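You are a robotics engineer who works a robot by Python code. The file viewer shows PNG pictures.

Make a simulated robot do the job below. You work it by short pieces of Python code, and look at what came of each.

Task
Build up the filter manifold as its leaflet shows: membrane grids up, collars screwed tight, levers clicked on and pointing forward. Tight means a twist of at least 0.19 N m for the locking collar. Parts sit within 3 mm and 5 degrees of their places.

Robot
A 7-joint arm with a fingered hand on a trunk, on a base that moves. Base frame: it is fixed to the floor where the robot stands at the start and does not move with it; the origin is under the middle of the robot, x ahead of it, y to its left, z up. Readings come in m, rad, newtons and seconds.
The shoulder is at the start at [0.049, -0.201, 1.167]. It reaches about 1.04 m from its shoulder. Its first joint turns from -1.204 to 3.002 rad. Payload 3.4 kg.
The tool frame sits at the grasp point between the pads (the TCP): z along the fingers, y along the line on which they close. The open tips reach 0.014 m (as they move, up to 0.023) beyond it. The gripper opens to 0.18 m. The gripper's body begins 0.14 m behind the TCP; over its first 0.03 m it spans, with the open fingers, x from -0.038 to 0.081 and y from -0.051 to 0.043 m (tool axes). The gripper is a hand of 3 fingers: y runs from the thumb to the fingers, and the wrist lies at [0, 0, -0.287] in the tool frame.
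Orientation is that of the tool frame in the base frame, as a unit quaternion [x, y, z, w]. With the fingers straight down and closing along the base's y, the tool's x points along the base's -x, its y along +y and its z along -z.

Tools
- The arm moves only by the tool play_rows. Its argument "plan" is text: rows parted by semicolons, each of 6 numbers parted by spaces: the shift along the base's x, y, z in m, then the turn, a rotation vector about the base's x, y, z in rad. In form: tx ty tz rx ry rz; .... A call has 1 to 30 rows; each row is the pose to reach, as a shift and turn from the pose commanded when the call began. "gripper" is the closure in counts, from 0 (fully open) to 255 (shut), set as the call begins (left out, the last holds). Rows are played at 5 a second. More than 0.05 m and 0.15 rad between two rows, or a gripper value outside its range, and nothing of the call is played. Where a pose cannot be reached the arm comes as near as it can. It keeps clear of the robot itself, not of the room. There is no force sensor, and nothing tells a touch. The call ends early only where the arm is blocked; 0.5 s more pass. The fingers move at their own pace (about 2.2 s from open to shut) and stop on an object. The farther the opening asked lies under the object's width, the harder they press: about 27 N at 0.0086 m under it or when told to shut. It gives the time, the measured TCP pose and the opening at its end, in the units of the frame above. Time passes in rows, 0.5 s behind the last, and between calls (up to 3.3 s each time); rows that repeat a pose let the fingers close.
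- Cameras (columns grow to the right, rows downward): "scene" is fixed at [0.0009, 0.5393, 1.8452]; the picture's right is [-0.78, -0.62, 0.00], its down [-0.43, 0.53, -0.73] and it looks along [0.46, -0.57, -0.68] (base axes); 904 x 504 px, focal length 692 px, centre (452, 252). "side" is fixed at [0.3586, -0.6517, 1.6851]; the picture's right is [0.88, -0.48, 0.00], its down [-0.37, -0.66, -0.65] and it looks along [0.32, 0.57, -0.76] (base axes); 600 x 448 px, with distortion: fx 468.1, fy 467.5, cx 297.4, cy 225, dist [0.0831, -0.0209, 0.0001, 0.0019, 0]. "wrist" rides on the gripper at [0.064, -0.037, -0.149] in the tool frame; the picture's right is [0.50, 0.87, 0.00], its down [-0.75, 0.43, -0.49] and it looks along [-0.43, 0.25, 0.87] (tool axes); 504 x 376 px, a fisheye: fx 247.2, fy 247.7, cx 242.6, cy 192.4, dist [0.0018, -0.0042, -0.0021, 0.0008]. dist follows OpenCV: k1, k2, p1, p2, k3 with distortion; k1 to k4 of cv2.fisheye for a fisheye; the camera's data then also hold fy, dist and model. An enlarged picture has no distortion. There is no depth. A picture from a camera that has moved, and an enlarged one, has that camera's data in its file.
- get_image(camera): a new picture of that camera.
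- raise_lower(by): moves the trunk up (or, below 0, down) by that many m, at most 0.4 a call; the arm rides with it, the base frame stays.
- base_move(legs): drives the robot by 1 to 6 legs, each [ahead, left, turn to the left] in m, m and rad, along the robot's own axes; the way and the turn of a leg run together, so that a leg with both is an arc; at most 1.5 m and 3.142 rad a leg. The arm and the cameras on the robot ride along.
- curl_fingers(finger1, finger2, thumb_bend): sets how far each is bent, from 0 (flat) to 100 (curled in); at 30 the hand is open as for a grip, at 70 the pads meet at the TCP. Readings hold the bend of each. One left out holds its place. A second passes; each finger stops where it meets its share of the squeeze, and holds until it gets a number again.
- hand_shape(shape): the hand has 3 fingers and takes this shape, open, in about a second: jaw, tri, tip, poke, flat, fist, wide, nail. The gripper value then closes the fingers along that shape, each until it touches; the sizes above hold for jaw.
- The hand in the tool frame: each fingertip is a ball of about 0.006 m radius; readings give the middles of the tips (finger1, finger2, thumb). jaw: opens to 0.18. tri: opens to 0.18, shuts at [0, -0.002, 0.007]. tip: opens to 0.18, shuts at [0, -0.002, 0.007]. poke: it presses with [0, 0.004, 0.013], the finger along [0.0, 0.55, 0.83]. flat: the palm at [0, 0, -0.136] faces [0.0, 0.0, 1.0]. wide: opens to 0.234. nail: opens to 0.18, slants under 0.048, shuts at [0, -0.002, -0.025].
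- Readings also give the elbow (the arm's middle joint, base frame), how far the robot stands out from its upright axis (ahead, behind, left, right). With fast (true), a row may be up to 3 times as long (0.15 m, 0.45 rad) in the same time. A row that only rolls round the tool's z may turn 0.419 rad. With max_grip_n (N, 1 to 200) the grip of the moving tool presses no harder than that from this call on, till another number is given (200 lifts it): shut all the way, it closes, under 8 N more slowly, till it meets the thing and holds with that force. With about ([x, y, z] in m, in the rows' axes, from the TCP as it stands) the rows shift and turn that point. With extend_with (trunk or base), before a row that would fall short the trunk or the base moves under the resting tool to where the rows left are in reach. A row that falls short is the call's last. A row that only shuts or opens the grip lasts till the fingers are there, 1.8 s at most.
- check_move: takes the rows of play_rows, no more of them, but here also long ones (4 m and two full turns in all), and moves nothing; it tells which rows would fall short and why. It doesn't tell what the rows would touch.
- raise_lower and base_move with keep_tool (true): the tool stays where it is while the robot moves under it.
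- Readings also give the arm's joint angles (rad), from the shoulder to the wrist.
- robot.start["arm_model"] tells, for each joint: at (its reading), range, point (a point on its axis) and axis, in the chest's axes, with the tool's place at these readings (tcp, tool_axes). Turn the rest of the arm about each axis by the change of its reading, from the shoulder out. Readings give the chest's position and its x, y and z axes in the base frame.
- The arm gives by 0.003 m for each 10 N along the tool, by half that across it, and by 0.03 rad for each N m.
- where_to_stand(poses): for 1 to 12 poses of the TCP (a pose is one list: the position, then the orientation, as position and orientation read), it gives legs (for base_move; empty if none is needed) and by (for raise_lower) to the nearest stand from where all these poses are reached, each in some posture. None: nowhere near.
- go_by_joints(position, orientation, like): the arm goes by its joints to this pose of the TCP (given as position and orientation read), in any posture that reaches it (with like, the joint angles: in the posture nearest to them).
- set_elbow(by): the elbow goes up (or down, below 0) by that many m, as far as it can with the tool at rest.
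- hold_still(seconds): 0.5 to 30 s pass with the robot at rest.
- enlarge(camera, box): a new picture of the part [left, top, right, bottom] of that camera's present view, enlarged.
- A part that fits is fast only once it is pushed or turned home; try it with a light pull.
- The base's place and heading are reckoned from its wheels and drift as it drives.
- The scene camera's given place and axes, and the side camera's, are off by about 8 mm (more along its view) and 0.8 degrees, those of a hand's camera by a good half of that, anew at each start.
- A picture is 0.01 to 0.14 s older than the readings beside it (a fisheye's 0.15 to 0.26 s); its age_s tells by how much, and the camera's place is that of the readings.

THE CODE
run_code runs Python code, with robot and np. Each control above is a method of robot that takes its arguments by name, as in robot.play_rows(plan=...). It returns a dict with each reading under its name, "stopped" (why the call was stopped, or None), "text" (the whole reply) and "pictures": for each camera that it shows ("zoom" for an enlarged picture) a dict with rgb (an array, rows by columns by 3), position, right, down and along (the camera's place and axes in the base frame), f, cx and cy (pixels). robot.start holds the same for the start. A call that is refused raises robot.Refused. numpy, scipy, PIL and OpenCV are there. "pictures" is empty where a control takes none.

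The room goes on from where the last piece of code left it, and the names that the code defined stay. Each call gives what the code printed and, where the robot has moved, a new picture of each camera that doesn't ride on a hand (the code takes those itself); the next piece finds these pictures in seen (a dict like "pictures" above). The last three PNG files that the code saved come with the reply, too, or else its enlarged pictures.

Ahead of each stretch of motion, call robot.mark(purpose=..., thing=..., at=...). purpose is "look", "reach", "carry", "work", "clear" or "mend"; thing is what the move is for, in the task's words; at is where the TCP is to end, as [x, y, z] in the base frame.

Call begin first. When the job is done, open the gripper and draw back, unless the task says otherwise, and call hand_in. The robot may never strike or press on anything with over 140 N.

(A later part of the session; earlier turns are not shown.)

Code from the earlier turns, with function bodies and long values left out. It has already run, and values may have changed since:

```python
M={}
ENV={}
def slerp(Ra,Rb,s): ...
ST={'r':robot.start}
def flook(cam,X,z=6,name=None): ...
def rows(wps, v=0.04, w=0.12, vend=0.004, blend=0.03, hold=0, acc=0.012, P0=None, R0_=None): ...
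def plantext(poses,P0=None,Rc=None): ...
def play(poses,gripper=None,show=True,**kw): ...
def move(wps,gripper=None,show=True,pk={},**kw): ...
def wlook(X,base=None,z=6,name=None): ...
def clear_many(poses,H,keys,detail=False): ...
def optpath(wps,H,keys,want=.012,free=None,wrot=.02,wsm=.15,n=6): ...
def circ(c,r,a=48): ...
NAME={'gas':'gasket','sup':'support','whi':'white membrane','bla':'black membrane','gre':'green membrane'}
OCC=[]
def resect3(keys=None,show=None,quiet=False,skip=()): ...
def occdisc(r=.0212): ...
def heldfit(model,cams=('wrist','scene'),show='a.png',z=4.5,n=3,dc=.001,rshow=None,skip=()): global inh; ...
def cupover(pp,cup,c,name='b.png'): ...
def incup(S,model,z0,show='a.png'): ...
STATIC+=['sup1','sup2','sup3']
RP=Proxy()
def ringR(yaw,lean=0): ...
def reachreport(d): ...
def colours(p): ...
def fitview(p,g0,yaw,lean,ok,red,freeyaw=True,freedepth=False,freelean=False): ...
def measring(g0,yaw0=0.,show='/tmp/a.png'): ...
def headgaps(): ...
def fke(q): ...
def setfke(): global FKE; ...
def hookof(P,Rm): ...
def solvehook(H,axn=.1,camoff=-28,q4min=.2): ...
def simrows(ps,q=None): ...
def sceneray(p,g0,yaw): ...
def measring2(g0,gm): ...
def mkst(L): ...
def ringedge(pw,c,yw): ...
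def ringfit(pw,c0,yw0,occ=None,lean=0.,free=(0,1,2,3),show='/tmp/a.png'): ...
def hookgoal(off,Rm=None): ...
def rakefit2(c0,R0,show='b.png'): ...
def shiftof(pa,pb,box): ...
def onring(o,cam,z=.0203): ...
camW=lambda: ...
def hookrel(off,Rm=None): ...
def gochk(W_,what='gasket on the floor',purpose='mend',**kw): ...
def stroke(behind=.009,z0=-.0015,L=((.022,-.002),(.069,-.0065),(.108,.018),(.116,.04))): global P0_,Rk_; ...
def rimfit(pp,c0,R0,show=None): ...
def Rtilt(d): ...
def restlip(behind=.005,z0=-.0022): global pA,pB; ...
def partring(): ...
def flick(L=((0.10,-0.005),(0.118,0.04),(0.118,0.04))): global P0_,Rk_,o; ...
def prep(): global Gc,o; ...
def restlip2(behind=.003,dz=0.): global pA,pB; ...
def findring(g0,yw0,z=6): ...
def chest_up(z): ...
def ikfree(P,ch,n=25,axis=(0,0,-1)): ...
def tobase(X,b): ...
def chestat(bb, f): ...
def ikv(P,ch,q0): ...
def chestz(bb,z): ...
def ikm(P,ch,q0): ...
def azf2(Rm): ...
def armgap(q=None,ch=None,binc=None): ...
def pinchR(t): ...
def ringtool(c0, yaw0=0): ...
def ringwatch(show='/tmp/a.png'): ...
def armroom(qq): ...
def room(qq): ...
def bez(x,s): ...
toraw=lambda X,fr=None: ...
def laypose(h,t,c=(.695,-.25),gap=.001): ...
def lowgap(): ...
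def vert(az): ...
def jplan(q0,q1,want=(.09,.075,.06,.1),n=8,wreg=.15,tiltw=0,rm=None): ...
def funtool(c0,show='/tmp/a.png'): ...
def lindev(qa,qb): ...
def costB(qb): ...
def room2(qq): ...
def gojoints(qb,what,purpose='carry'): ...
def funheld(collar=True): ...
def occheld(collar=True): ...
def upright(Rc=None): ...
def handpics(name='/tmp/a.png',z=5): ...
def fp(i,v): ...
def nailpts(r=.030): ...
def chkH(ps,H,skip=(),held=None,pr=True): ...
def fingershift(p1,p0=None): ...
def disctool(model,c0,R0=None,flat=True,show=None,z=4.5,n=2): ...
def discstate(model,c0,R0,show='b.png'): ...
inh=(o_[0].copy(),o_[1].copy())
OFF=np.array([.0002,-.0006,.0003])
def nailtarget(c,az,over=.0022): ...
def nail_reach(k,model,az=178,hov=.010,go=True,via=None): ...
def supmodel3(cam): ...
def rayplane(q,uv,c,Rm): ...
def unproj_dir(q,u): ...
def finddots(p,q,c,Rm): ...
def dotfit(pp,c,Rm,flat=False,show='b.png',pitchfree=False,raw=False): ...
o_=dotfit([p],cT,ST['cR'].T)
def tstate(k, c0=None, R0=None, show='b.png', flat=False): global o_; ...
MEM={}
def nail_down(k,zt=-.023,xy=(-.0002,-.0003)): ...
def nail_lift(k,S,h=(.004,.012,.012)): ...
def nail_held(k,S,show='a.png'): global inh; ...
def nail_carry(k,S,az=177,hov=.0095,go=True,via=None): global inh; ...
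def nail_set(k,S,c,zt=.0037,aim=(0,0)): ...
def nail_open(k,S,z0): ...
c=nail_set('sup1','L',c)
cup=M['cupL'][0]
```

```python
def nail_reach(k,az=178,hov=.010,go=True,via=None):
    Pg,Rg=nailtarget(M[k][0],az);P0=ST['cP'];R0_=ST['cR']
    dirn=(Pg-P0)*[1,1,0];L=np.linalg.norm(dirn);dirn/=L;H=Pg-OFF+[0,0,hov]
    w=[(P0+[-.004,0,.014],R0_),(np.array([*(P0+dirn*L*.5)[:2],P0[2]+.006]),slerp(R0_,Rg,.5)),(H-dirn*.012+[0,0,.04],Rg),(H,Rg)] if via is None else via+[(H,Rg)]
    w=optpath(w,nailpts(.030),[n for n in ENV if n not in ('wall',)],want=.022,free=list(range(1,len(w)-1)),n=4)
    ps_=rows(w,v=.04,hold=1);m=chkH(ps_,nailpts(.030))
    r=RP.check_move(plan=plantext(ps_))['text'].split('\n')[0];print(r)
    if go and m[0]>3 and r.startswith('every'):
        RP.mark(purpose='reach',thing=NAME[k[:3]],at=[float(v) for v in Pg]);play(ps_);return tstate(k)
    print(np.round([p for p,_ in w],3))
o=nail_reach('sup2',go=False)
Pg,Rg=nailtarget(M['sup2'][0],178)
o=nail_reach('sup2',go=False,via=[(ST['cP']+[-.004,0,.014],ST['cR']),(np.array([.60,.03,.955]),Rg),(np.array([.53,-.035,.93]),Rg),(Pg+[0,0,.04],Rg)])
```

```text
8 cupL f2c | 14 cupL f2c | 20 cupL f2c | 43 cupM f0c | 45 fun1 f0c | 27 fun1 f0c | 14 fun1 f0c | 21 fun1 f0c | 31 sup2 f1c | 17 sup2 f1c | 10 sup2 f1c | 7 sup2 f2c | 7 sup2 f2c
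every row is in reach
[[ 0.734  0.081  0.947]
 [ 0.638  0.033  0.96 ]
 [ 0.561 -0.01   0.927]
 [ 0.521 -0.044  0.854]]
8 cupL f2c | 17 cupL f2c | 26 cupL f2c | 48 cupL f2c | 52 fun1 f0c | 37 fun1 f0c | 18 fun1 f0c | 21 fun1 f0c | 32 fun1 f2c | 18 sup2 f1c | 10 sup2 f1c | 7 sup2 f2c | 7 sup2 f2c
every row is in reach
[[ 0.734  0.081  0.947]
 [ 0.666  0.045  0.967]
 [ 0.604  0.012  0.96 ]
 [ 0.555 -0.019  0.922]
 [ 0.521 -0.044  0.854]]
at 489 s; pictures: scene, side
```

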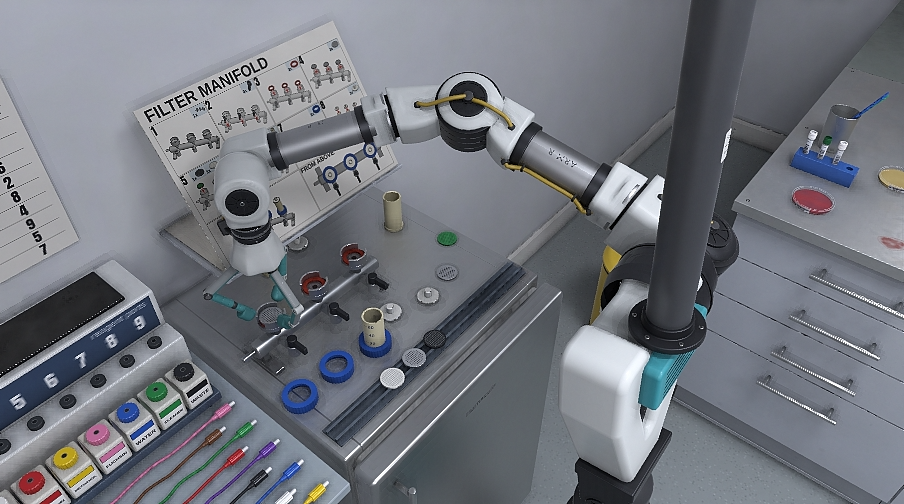

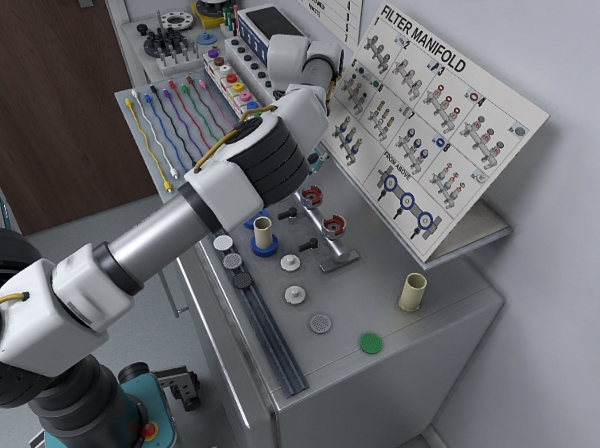

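```python
def nail_reach(k,az=178,hov=.010,go=True,via=None,want=.032):
    Pg,Rg=nailtarget(M[k][0],az);P0=ST['cP'];R0_=ST['cR']
    dirn=(Pg-P0)*[1,1,0];L=np.linalg.norm(dirn);dirn/=L;H=Pg-OFF+[0,0,hov]
    w=[(P0+[-.004,0,.014],R0_),(np.array([*(P0+dirn*L*.35)[:2],P0[2]+.02]),slerp(R0_,Rg,.4)),(np.array([*(P0+dirn*L*.75)[:2],P0[2]+.01]),slerp(R0_,Rg,.9)),(H-dirn*.012+[0,0,.045],Rg),(H,Rg)] if via is None else via+[(H,Rg)]
    w=optpath(w,nailpts(.030),[n for n in ENV if n not in ('wall',)],want=want,free=list(range(1,len(w)-1)),n=4)
    ps_=rows(w,v=.04,hold=1);m=chkH(ps_,nailpts(.030))
    r=RP.check_move(plan=plantext(ps_))['text'].split('\n')[0];print(r)
    if go and m[0]>3 and r.startswith('every'):
        RP.mark(purpose='reach',thing=NAME[k[:3]],at=[float(v) for v in Pg]);play(ps_);return tstate(k)
    print(np.round([p for p,_ in w],3))
o=nail_reach('sup2',az=179.5)
```

```text
8 cupL f2c | 21 cupL f2c | 38 cupL f2c | 61 cupL f2c | 78 cupM f0c | 68 fun1 f0c | 49 fun1 f0c | 30 fun1 f0c | 27 fun1 f2c | 32 fun1 f2c | 19 sup2 f1c | 10 sup2 f1c | 7 sup2 f2c | 7 sup2 f2c
every row is in reach
t 492.2 stop None P [ 0.5217 -0.0449  0.8547] open 0.0476 bend [64.0, 64.0, 48.0] q [2.13, 0.32, -2.17, 1.96, -1.28, 1.02, 0.4] | err mm [ 0.4 -0.6  0.2] deg [ 0.08 -0.14 -0.09]
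t 492.2 disc in tool [ 0.3  2.2 -8.3] tilt deg [ 0.  -0.1] ([68], 0.15, np.float64(3.4365)) | tips over top [17.2 17.  16.2] radius [28.6 28.9 32. ] 0.0476
at 492 s; pictures: scene, side, b.png
```

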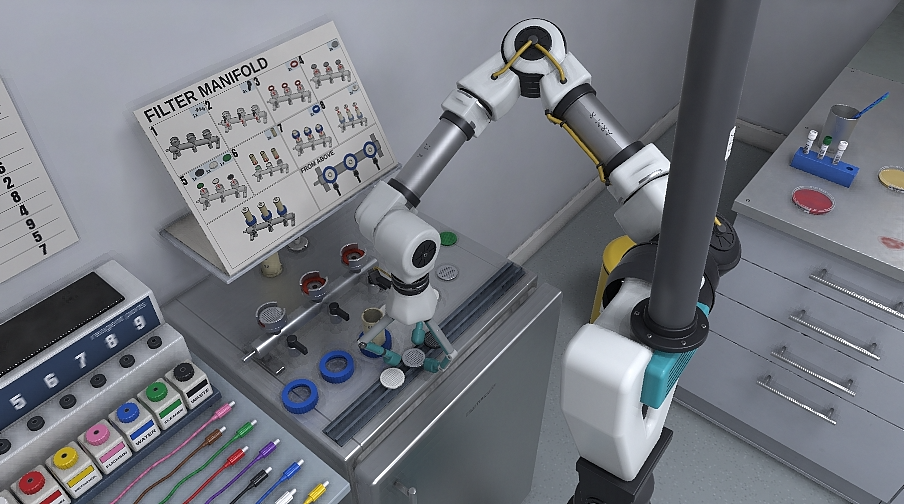

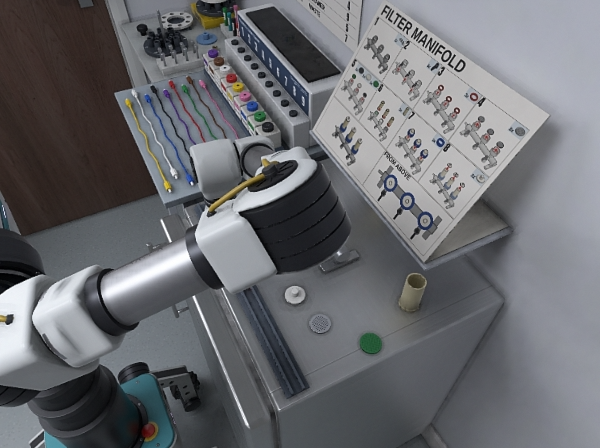

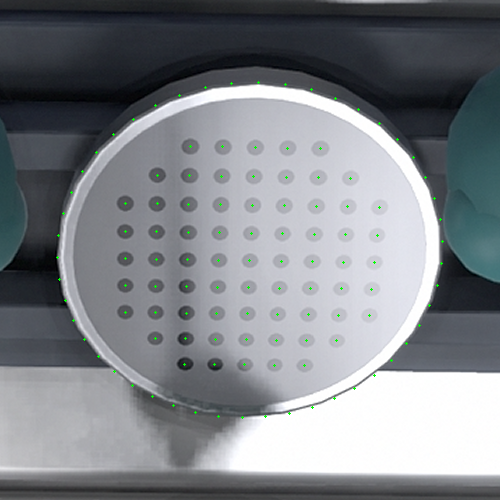

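```python
o=tstate('sup2')
```

```text
t 492.2 disc in tool [ 0.3  2.2 -8.4] tilt deg [ 0.  -0.1] ([68], 0.14, np.float64(3.4365)) | tips over top [17.2 17.  16.2] radius [28.6 28.9 32. ] 0.0476
at 492 s; pictures: b.png
```

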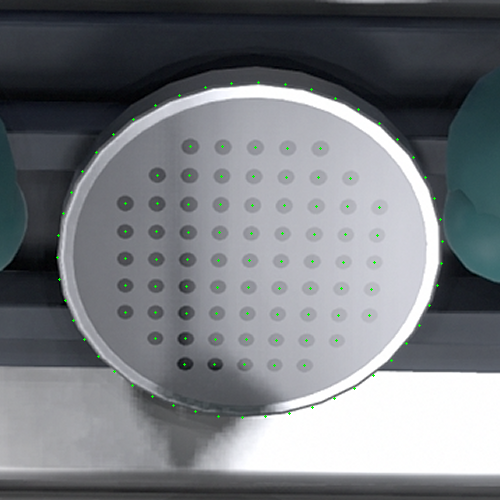

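```python
move([(ST['cP']+[.001,0,-.008],ST['cR'])],v=.006,acc=.004,vend=.002,hold=2)
o=tstate('sup2')
```

```text
t 493.3 stop None P [ 0.5214 -0.0451  0.8471] open 0.0476 bend [64.0, 64.0, 48.0] q [2.12, 0.32, -2.18, 1.96, -1.3, 1.01, 0.4] | err mm [-0.9 -0.8  0.6] deg [ 0.11 -0.03 -0.2 ]
t 493.3 disc in tool [  0.5   0.6 -19.9] tilt deg [0.1 0. ] ([69], 0.14, np.float64(3.4365)) | tips over top [5.6 5.5 4.8] radius [29.1 29.9 30.4] 0.0476
at 493 s; pictures: scene, side, b.png
```

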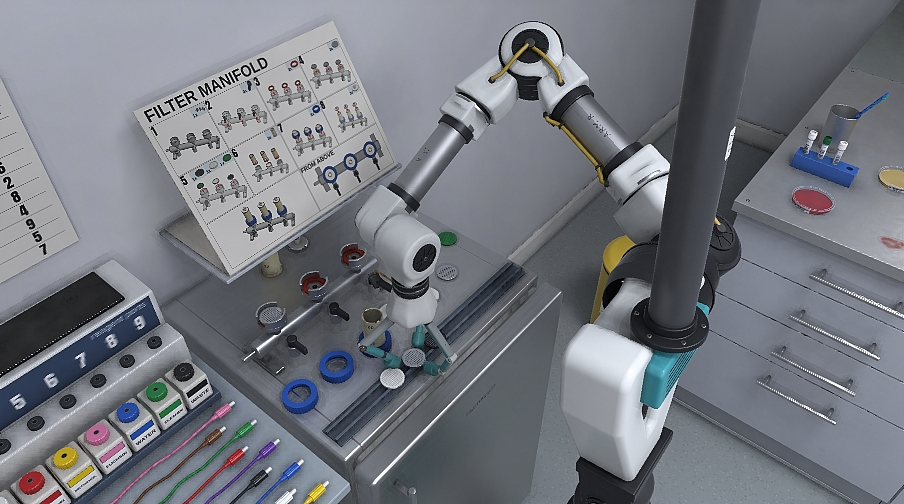

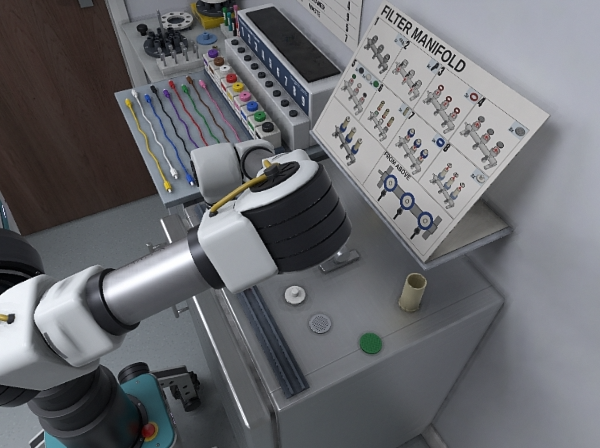

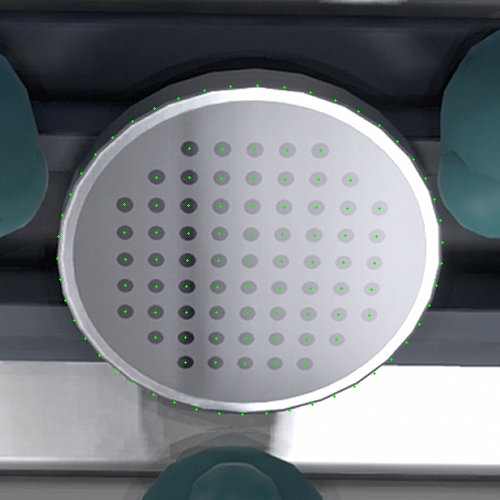

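```python
def nail_shut(k):
    play([(ST['cP'],ST['cR'])],gripper=255,max_grip_n=5);return tstate(k,o_[0],o_[1])
o=nail_down('sup2',zt=-.0226)
if abs(o[0][2]+.0226)<.001 and np.hypot(*o[0][:2])<.002:
    o=nail_shut('sup2')
    if .034<ST['r']['opening']<.04: o=nail_lift('sup2','M')
```

```text
t 494.3 stop None P [ 0.5233 -0.0447  0.8446] open 0.0476 bend [64.0, 64.0, 48.0] q [2.11, 0.32, -2.18, 1.96, -1.3, 1.01, 0.4] | err mm [0.9 0.7 0.8] deg [ 0.11 -0.03 -0.2 ]
t 494.3 disc in tool [ -0.7  -0.6 -22.1] tilt deg [0.1 0. ] ([69], 0.13, np.float64(3.4365)) | tips over top [3.4 3.2 2.5] radius [30.7 29.5 29.3] 0.0476
t 495.4 stop None P [ 0.5237 -0.0481  0.8447] open 0.0363 bend [67.0, 67.0, 48.0] q [2.11, 0.32, -2.18, 1.96, -1.3, 1.01, 0.4] | err mm [ 1.3 -2.7  0.9] deg [ 0.22 -0.06 -0.2 ]
t 495.4 disc in tool [ -1.1   0.1 -21.8] tilt deg [ 0.3 -0. ] ([69], 0.26, np.float64(3.4365)) | tips over top [3.5 2.8 4.6] radius [25.6 23.  22.5] 0.0363
t 496.3 stop None P [ 0.5233 -0.0462  0.8562] open 0.036 bend [67.0, 67.0, 48.0] q [2.13, 0.33, -2.17, 1.96, -1.28, 1.03, 0.39] | err mm [ 0.9 -0.8  0.4] deg [ 0.22 -0.06 -0.2 ]
t 496.3 disc in tool [ -1.   -0.4 -21.8] tilt deg [0.8 1. ] ([66], 0.1, np.float64(3.4365)) | tips over top [3.2 3.9 4.8] radius [25.7 23.1 22.9] 0.036
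at 496 s; pictures: scene, side, b.png
```

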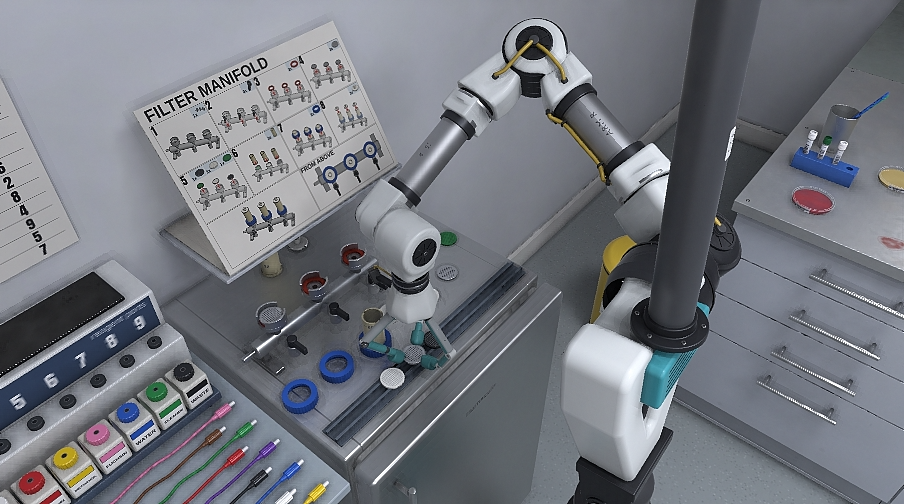

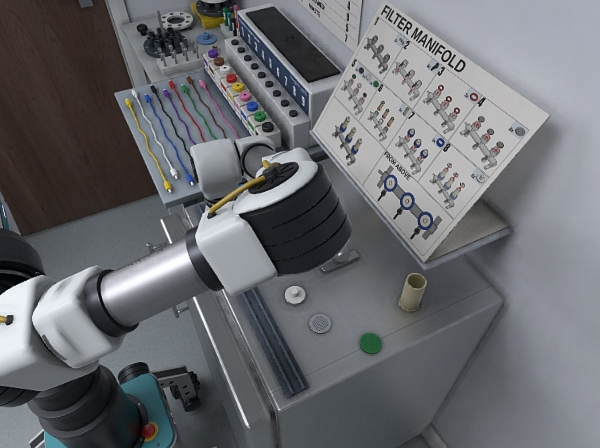

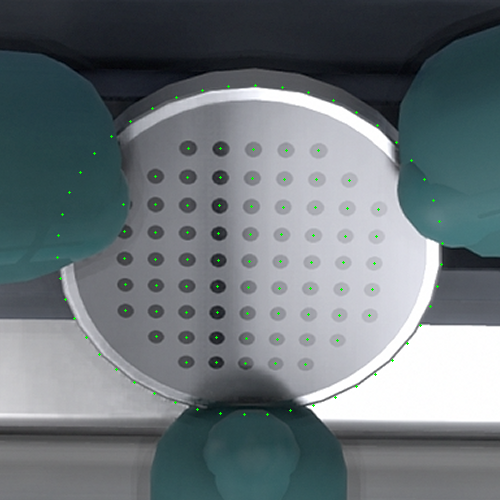

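```python
def nail_carry(k,S,az=177,hov=.009,go=True,via=None,want=.028):
    global inh
    if k in STATIC: STATIC.remove(k)
    ENV.pop(k,None);inh=(o_[0].copy(),o_[1].copy())
    held=(np.r_[circ(inh[0]+[0,0,.002],.019,16),[inh[0]+[0,0,.002]]],np.ones(17)*.0022);H=nailpts(.0235);H=(np.r_[H[0],held[0]],np.r_[H[1],held[1]],H[2]+['held']*17)
    cup=M['cup'+S][0];Rt=upright(vert(az));Pt=cup+[0,0,hov]-Rt@inh[0]-OFF;P0=ST['cP'];R0_=ST['cR']
    dirn=(Pt-P0)*[1,1,0];L=np.linalg.norm(dirn);dirn/=L
    w=([(P0+[0,0,.016],R0_),(np.array([*(P0+dirn*L*.08)[:2],P0[2]+.07]),slerp(R0_,Rt,.2)),(np.array([*(P0+dirn*L*.35)[:2],Pt[2]+.015]),slerp(R0_,Rt,.7)),(np.array([*(Pt-dirn*.05)[:2],Pt[2]+.018]),Rt)] if via is None else via)+[(Pt+[0,0,.01]-dirn*.004,Rt),(Pt,Rt)]
    w=optpath(w,H,[n for n in ENV if n not in ('wall','table','rail')],want=want,free=list(range(1,len(w)-2)),n=4,wsm=.08)
    ps_=rows(w,v=.032,acc=.008,hold=2);m=chkH(ps_,H,skip=('table',))
    r=RP.check_move(plan=plantext(ps_))['text'].split('\n')[0];print(r)
    if go and m[0]>2 and r.startswith('every'):
        RP.mark(purpose='carry',thing=NAME[k[:3]]+' into cup '+S,at=[float(v) for v in Pt-[0,0,.005]]);play(ps_);return nail_held(k,S)
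    print(np.round([p for p,_ in w],3),[round(azf2(r),0) for _,r in w])
nail_carry('sup2','M',go=False)
```

```text
17 rail f2c | 32 rail f2c | 30 fun1 f2c | 24 fun1 held | 37 fun1 held | 53 fun1 f2c | 65 fun1 f1c | 66 cupM held | 49 cupM held | 36 cupM f2c | 24 cupM f2c | 15 cupM f2c | 7 cupM f2c | 4 cupM f2c | 4 cupM f2c | 4 cupM f2c
every row is in reach
[[ 0.522 -0.045  0.872]
 [ 0.556 -0.039  0.948]
 [ 0.617 -0.031  0.985]
 [ 0.683 -0.024  0.985]
 [ 0.73  -0.019  0.948]
 [ 0.734 -0.019  0.938]] [np.float64(180.0), np.float64(179.0), np.float64(178.0), np.float64(178.0), np.float64(177.0), np.float64(177.0)]
at 496 s; pictures: scene, side
```

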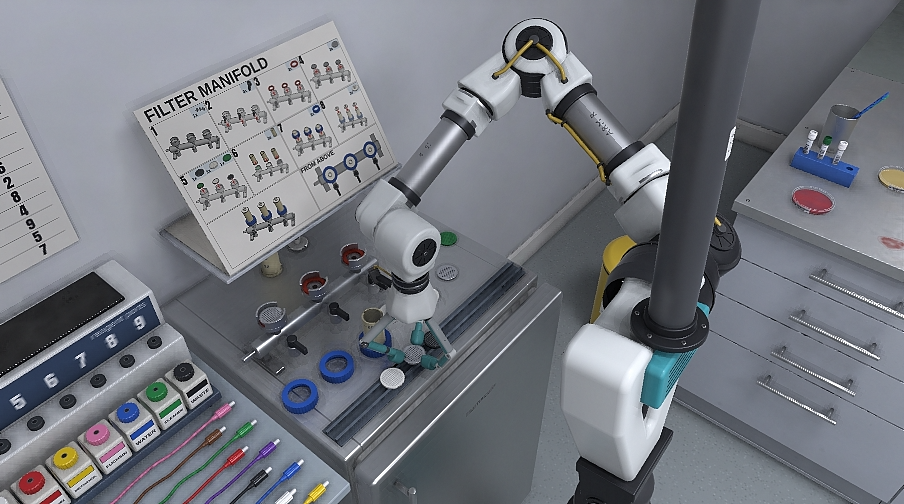

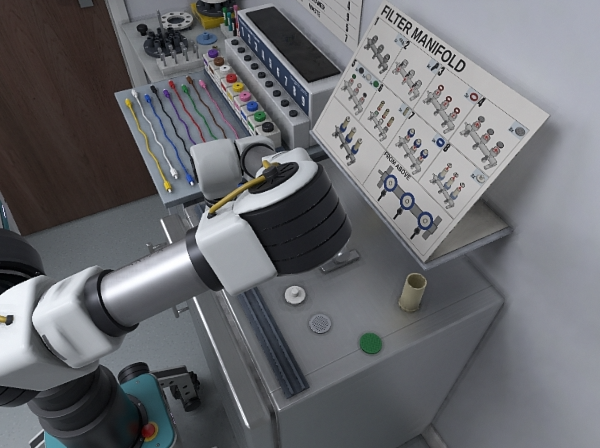

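```python
c=nail_carry('sup2','M')
c=nail_set('sup2','M',c,zt=.004,aim=(-.0002,0))
```

```text
17 rail f2c | 32 rail f2c | 30 fun1 f2c | 24 fun1 held | 37 fun1 held | 53 fun1 f2c | 65 fun1 f1c | 66 cupM held | 49 cupM held | 36 cupM f2c | 24 cupM f2c | 15 cupM f2c | 7 cupM f2c | 4 cupM f2c | 4 cupM f2c | 4 cupM f2c
every row is in reach
t 499.6 stop None P [ 0.7337 -0.0199  0.9388] open 0.036 bend [67.0, 67.0, 48.0] q [2.05, 0.22, -2.09, 1.24, -1.06, 1.31, -0.13] | err mm [ 0.  -1.3  0.6] deg [-0.18 -0.01 -0.09]
t 499.6 disc in tool [ -1.3   0.1 -21.7] tilt deg [-1.1 -1.4] ([67], 0.28, np.float64(3.4365)) | tips over top [3.7 3.5 4.9] radius [25.7 22.2 21.8] 0.036
resect 0.73 ['lid1 44/48', 'cupM 21/35', 'cupR 22/38', 'black 47/48', 'cupL 15/32', 'green 47/48', 'white 27/29', 'sup3 0/29'] true-cmd mm [ 0.1 -0.8  1.4] deg [-0.3  0.2 -0.1] true-read [0.  0.5 0.9]
wrist only [-0.5 -0.3 10. ] ([66, 66], 0.6, np.float64(3.4365)) tilt [-0.6 -1. ]
to cup mm [-0.9 -0.3  9.3]
t 500.8 stop None P [ 0.7345 -0.0201  0.9327] open 0.0366 bend [67.0, 67.0, 48.0] q [2.05, 0.22, -2.09, 1.24, -1.07, 1.3, -0.13] | err mm [ 0.1 -1.8 -0.2] deg [-0.18 -0.01 -0.09]
t 500.8 disc in tool [ -1.1  -0.4 -21.8] tilt deg [-0.9 -1. ] ([67], 0.25, np.float64(3.4365)) | tips over top [3.  3.3 4.4] radius [24.7 22.6 22.6] 0.0366
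resect 0.66 ['cupM 16/51', 'lid1 46/48', 'cupR 14/35', 'black 46/48', 'cupL 14/33', 'green 48/48', 'white 28/30', 'sup3 0/29'] true-cmd mm [-0.1 -1.   0.8] deg [-0.3   0.13 -0.09] true-read [-0.1  0.8  1. ]
wrist only [0.5 0.2 4.1] ([67, 66], 0.79, np.float64(3.4365)) tilt [-0.5 -0.5]
to cup mm [0.1 0.2 3.5]
at 501 s; pictures: scene, side, a.png, b.png
```

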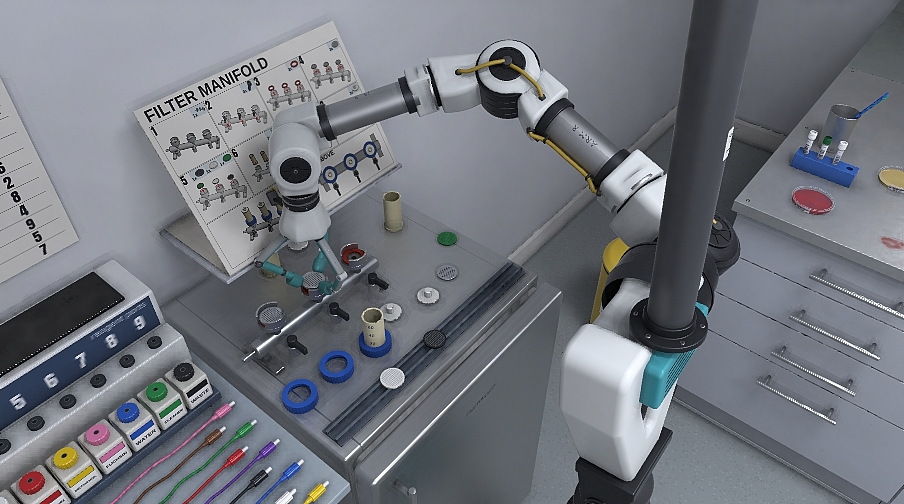

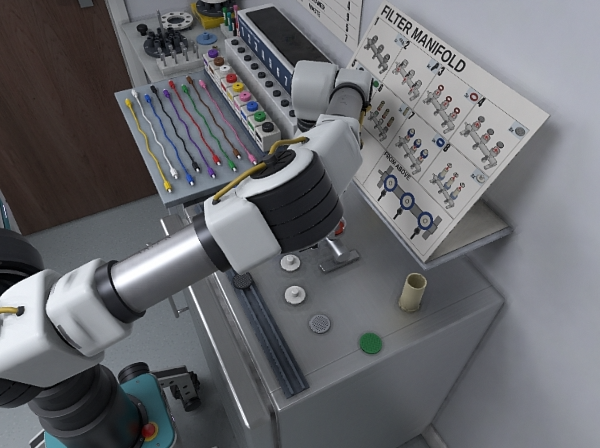

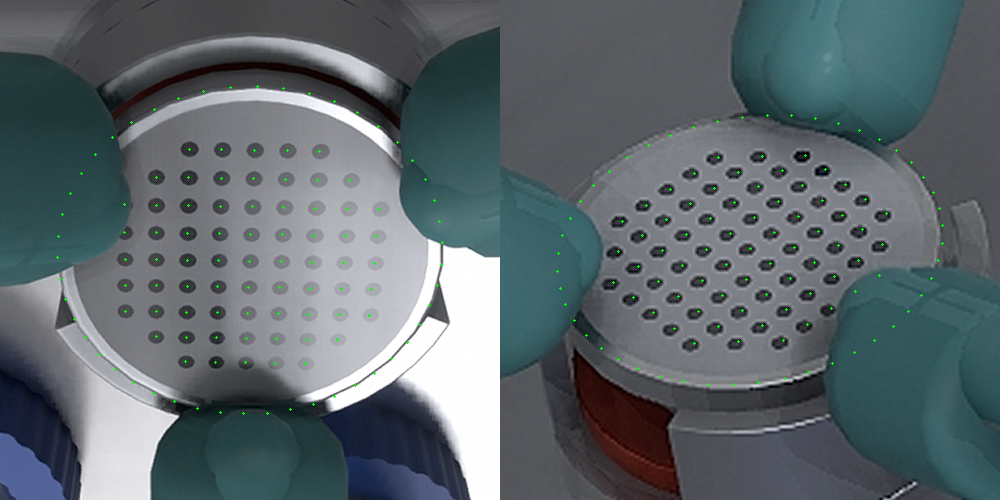

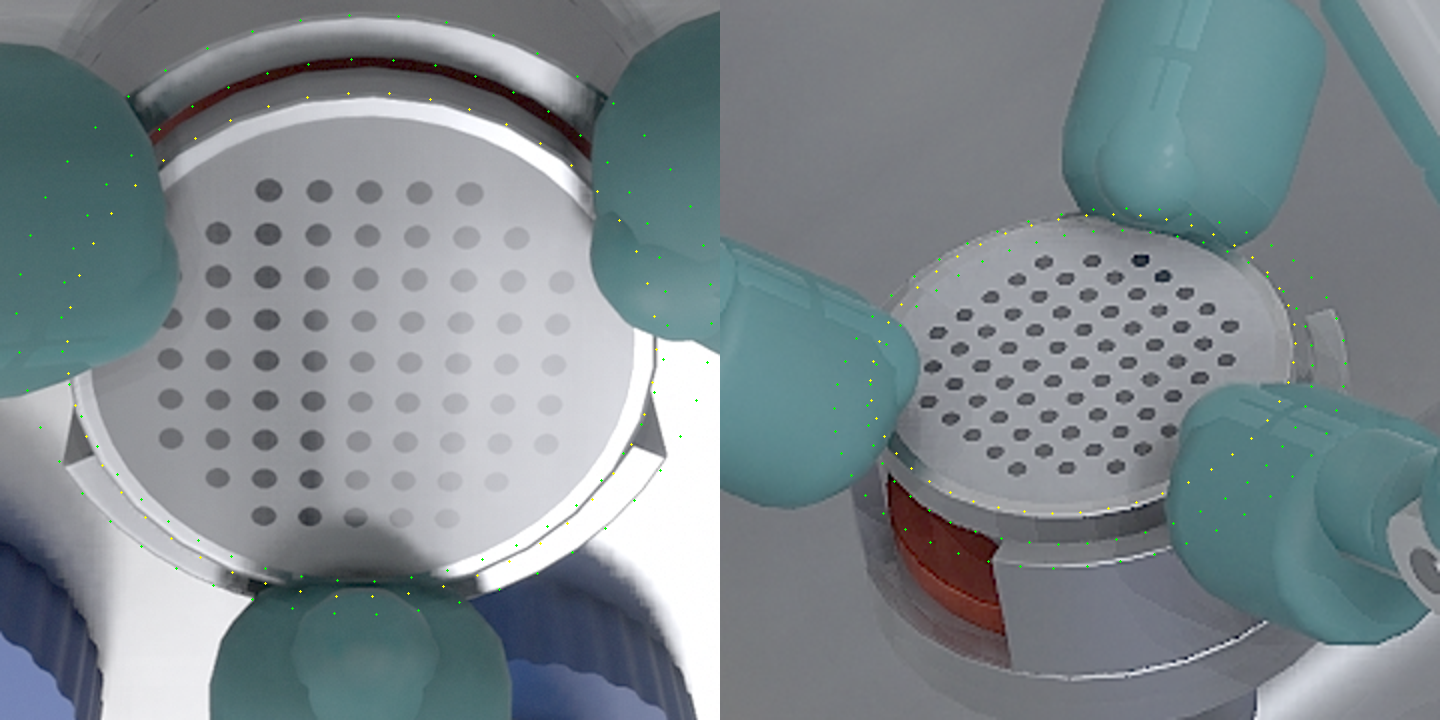

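```python
nail_open('sup2','M',-.0077)
def nail_reach(k,az=178,hov=.009,go=True,via=None,want=.03):
    Pg,Rg=nailtarget(M[k][0],az);P0=ST['cP'];R0_=ST['cR']
    dirn=(Pg-P0)*[1,1,0];L=np.linalg.norm(dirn);dirn/=L;H=Pg-OFF+[0,0,hov]
    w=[(P0+[-.004,0,.014],R0_),(np.array([*(P0+dirn*L*.35)[:2],P0[2]+.02]),slerp(R0_,Rg,.4)),(np.array([*(P0+dirn*L*.75)[:2],P0[2]-.01]),slerp(R0_,Rg,.9)),(H-dirn*.012+[0,0,.04],Rg),(H,Rg)] if via is None else via+[(H,Rg)]
    w=optpath(w,nailpts(.030),[n for n in ENV if n not in ('wall','table')],want=want,free=list(range(1,len(w)-1)),n=4)
    ps_=rows(w,v=.04,hold=2);m=chkH(ps_,nailpts(.030))
    r=RP.check_move(plan=plantext(ps_))['text'].split('\n')[0];print(r)
    if go and m[0]>3 and r.startswith('every'):
        RP.mark(purpose='reach',thing=NAME[k[:3]],at=[float(v) for v in Pg]);play(ps_);return tstate(k)
    print(np.round([p for p,_ in w],3))
for az in (165,171,177,183):
    P,R_=nailtarget(M['sup3'][0],az);print(az,clear_many([(P,R_)],nailpts(.030),[n for n in ENV if n not in ('sup3','table')],True))
nail_reach('sup3',177,go=False)
```

```text
t 501.8 stop None P [ 0.7345 -0.02    0.9328] open 0.048 bend [64.0, 64.0, 48.0] q [2.05, 0.22, -2.09, 1.24, -1.07, 1.3, -0.13] | err mm [ 0.1 -1.7 -0.1] deg [-0.07 -0.04 -0.09]
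resect 0.76 ['cupM 34/68', 'lid1 43/48', 'cupR 15/35', 'black 45/48', 'green 48/48', 'cupL 11/26', 'white 29/31', 'lid2 24/24'] true-cmd mm [-0.2 -0.3 -0.4] deg [-0.31  0.19 -0.09] true-read [-0.3  1.3 -0.3]
in cup M [ 0.6  0.9 -7.9] tilt [ 0.1 -0.1] ([68, 64], 0.38, np.float64(3.4365))
165 [(15.3, 'rail', 'f1b')]
171 [(14.6, 'rail', 'f1b')]
177 [(14.3, 'rail', 'f1b')]
183 [(14.4, 'rail', 'f1b')]
9 cupM f2c | 22 cupM f2c | 37 cupR f0c | 44 cupR f0c | 42 cupR f2c | 33 cupR f2c | 36 cupR f2c | 40 cupR f2b | 38 cupR f2a | 30 sup3 f0c | 16 sup3 f0c | 8 sup3 f0c | 6 sup3 f2c | 6 sup3 f2c | 6 sup3 f2c
every row is in reach
[[ 0.73  -0.018  0.947]
 [ 0.701 -0.08   0.983]
 [ 0.673 -0.141  0.971]
 [ 0.644 -0.201  0.921]
 [ 0.615 -0.262  0.841]]
at 502 s; pictures: scene, side, c.png
```

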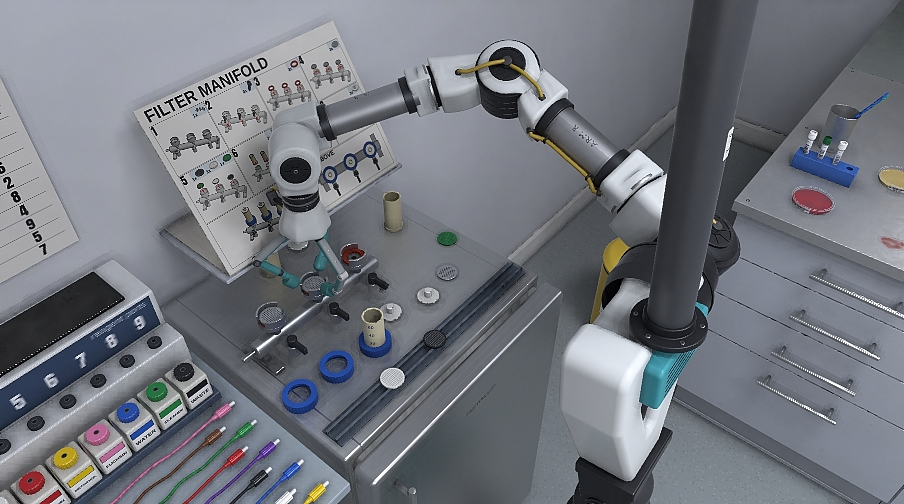

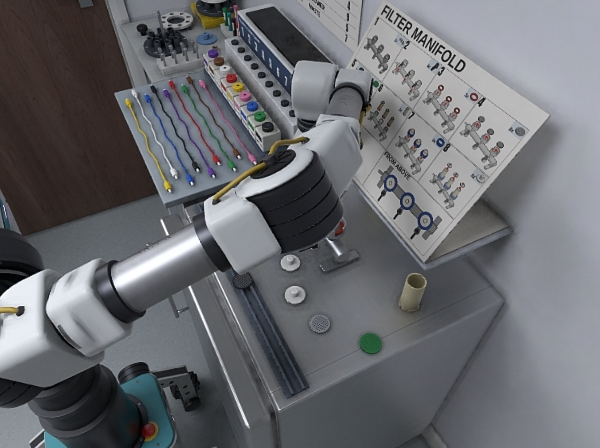

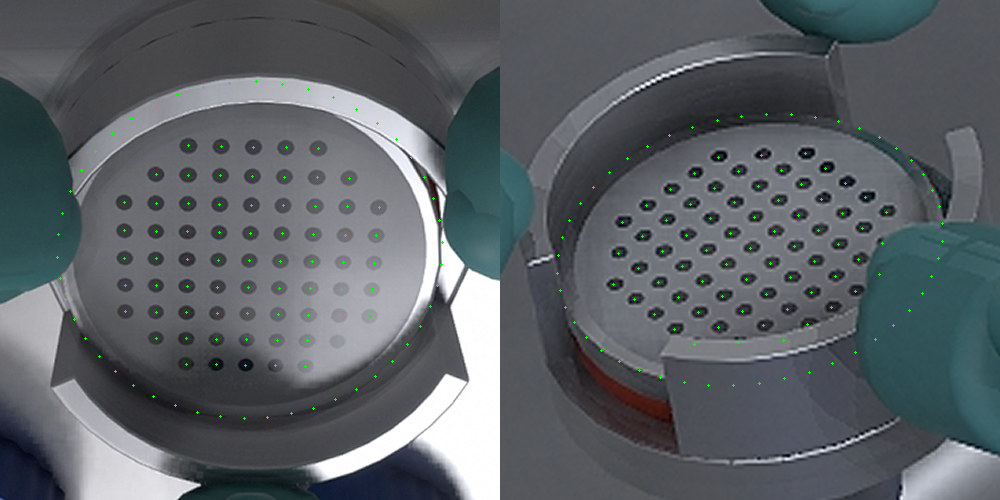

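```python
o=nail_reach('sup3',177)
o=nail_down('sup3',zt=-.0228)
```

```text
9 cupM f2c | 22 cupM f2c | 37 cupR f0c | 44 cupR f0c | 42 cupR f2c | 33 cupR f2c | 36 cupR f2c | 40 cupR f2b | 38 cupR f2a | 30 sup3 f0c | 16 sup3 f0c | 8 sup3 f0c | 6 sup3 f2c | 6 sup3 f2c | 6 sup3 f2c
every row is in reach
t 504.8 stop None P [ 0.6156 -0.262   0.8405] open 0.0478 bend [64.0, 64.0, 48.0] q [2.04, 0.88, -2.16, 1.85, -1.43, 1.23, -0.12] | err mm [ 0.2 -0.4 -0.5] deg [ 0.04 -0.25 -0.09]
t 504.8 disc in tool [  0.8   0.2 -12.9] tilt deg [ 0.4 -0.1] ([69], 0.13, np.float64(3.4365)) | tips over top [12.8 11.3 11. ] radius [29.1 32.2 30.5] 0.0478
t 505.9 stop None P [ 0.6173 -0.2638  0.8327] open 0.048 bend [64.0, 64.0, 48.0] q [2.02, 0.88, -2.16, 1.85, -1.44, 1.21, -0.12] | err mm [ 1.4 -1.3  1.6] deg [ 0.15 -0.29 -0.09]
t 505.9 disc in tool [ -0.4  -0.8 -22.9] tilt deg [ 0.4 -0.1] ([69], 0.13, np.float64(3.4365)) | tips over top [2.8 1.3 2.1] radius [30.7 31.5 29.1] 0.048
at 506 s; pictures: scene, side, b.png
```

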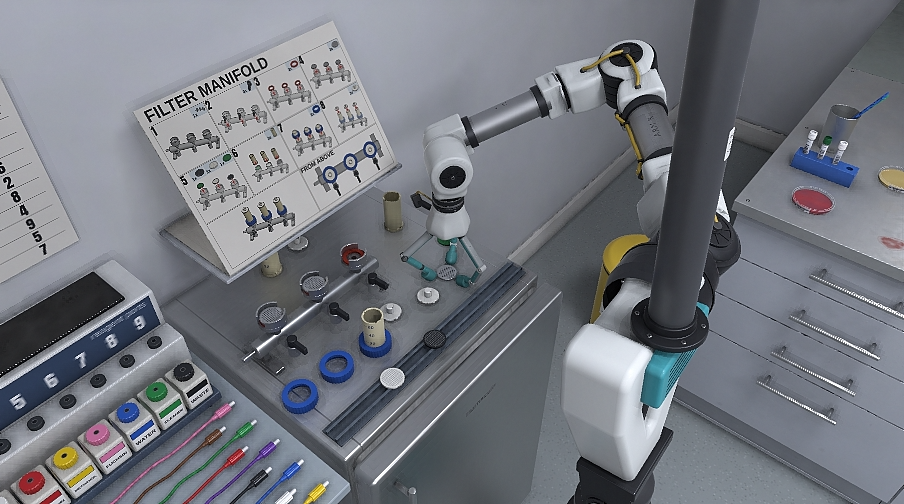

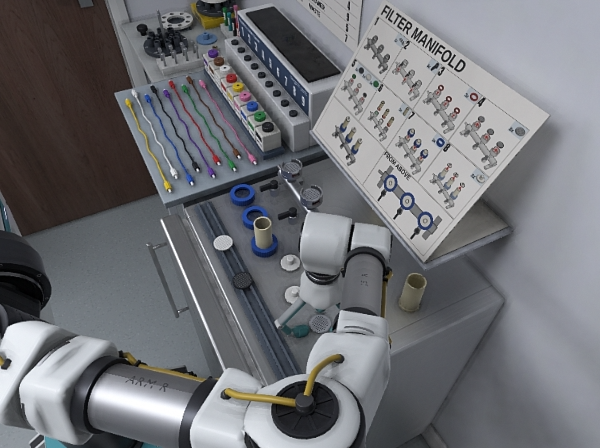

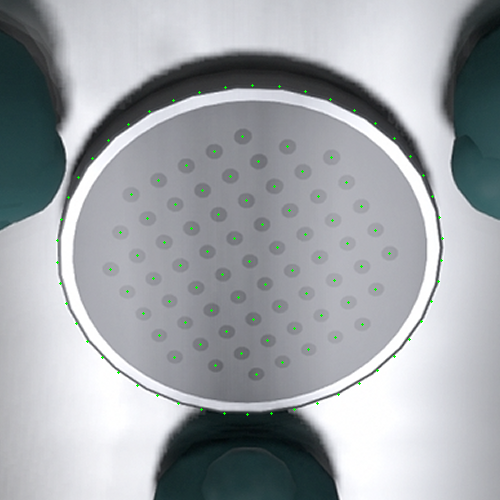

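```python
o=nail_shut('sup3')
if .034<ST['r']['opening']<.04:
    o=nail_lift('sup3','R')
    nail_carry('sup3','R',go=False)
```

```text
t 507.2 stop None P [ 0.617  -0.2638  0.833 ] open 0.0371 bend [67.0, 67.0, 48.0] q [2.02, 0.88, -2.16, 1.84, -1.44, 1.21, -0.12] | err mm [ 1.1 -1.3  1.9] deg [ 0.04 -0.25 -0.09]
t 507.2 disc in tool [ -0.3   0.1 -22.7] tilt deg [ 0.4 -0.2] ([66], 0.15, np.float64(3.4365)) | tips over top [3.8 3.2 4.1] radius [24.9 23.4 21.5] 0.0371
t 508.0 stop None P [ 0.6165 -0.2636  0.8434] open 0.036 bend [67.0, 67.0, 48.0] q [2.04, 0.89, -2.15, 1.85, -1.43, 1.23, -0.12] | err mm [ 0.6 -1.1  0.3] deg [ 0.04 -0.25 -0.09]
t 508.0 disc in tool [ -0.5  -0.3 -22. ] tilt deg [0.5 0.6] ([67], 0.21, np.float64(3.4365)) | tips over top [4.2 2.7 4.6] radius [25.4 23.6 22.6] 0.036
32 rail f1b | 41 lid2 held | 47 lid2 held | 47 cupR f2b | 47 cupR f2b | 44 cupR f2c | 38 cupR f2c | 42 cupR f2c | 40 cupR f2c | 27 cupR f2c | 15 cupR f2c | 7 cupR f2c | 3 cupR f2c | 3 cupR f2c | 3 cupR f2c
every row is in reach
[[ 0.616 -0.263  0.859]
 [ 0.652 -0.217  0.922]
 [ 0.684 -0.175  0.969]
 [ 0.711 -0.142  0.983]
 [ 0.728 -0.122  0.948]
 [ 0.73  -0.119  0.938]] [np.float64(177.0), np.float64(177.0), np.float64(177.0), np.float64(177.0), np.float64(177.0), np.float64(177.0)]
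at 508 s; pictures: scene, side, b.png
```

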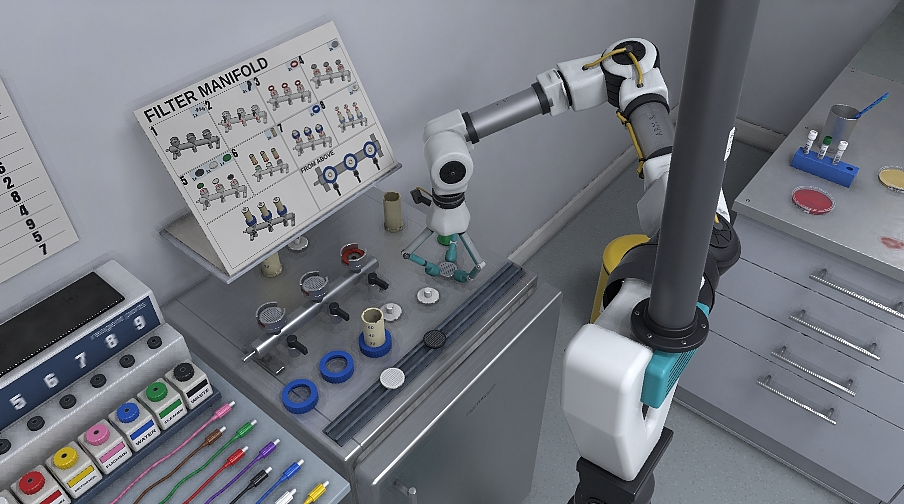

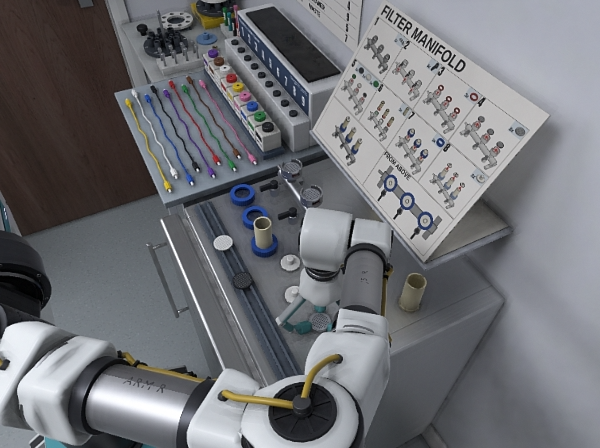

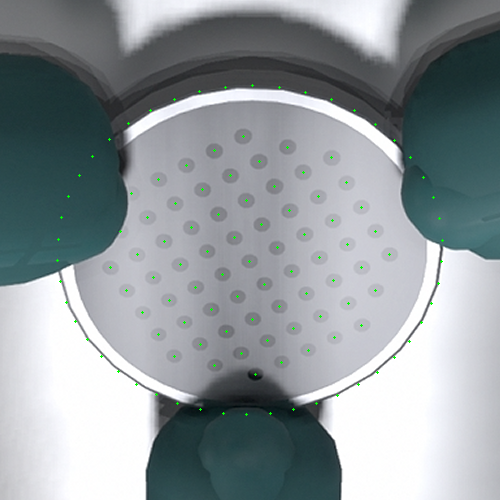

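```python
c=nail_carry('sup3','R',want=.02)
c=nail_set('sup3','R',c,zt=.004,aim=(-.0002,0))
```

```text
32 rail f1b | 40 lid2 held | 44 lid2 held | 40 cupR f2b | 36 cupR f2b | 29 cupR f2c | 18 cupR f2c | 23 cupR f2c | 21 cupR f2c | 14 cupR f2c | 7 cupR f2c | 3 cupR f2c | 3 cupR f2c | 3 cupR f2c
every row is in reach
t 510.9 stop None P [ 0.7295 -0.1206  0.9388] open 0.0358 bend [67.0, 68.0, 48.0] q [2.03, 0.46, -2.02, 1.37, -1.19, 1.36, -0.18] | err mm [-0.5 -2.   0.9] deg [ 0.06  0.   -0.09]
t 510.9 disc in tool [ -0.4  -0.4 -22. ] tilt deg [ 0.5 -0.6] ([67], 0.18, np.float64(3.4365)) | tips over top [3.  2.5 4.6] radius [26.  23.8 22.5] 0.0358
resect 0.38 ['cupL 21/68', 'cupR 8/36', 'lid2 33/48', 'green 8/48', 'cupM 8/33', 'black 17/19'] true-cmd mm [-0.1 -3.  -1.1] deg [ 0.4   0.62 -0.52] true-read [ 0.3 -1.  -2. ]
wrist only [ 0.1 -2.6  7.5] ([67, 67], 2.66, np.float64(3.4365)) tilt [ 1.4 -0.6]
to cup mm [-0.2 -2.5  7. ]
t 511.8 stop None P [ 0.7308 -0.1175  0.9361] open 0.0358 bend [67.0, 68.0, 48.0] q [2.03, 0.45, -2.02, 1.37, -1.19, 1.36, -0.18] | err mm [ 0.8 -1.4  1.2] deg [ 0.03 -0.11 -0.09]
t 511.8 disc in tool [ -0.4  -0.4 -22. ] tilt deg [ 0.5 -0.6] ([67], 0.17, np.float64(3.4365)) | tips over top [3.5 2.5 4.6] radius [24.8 23.8 22.5] 0.0358
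resect 0.57 ['cupL 36/68', 'cupR 16/34', 'lid2 42/48', 'green 15/48', 'cupM 13/29', 'black 16/17'] true-cmd mm [-0.1 -1.1  0.2] deg [0.05 0.08 0.01] true-read [-0.9  0.3 -1. ]
wrist only [-0.1  2.   5.8] ([67, 67], 0.16, np.float64(3.4365)) tilt [ 0.6 -0.6]
to cup mm [-0.1  2.   5.7]
at 512 s; pictures: scene, side, a.png, b.png
```

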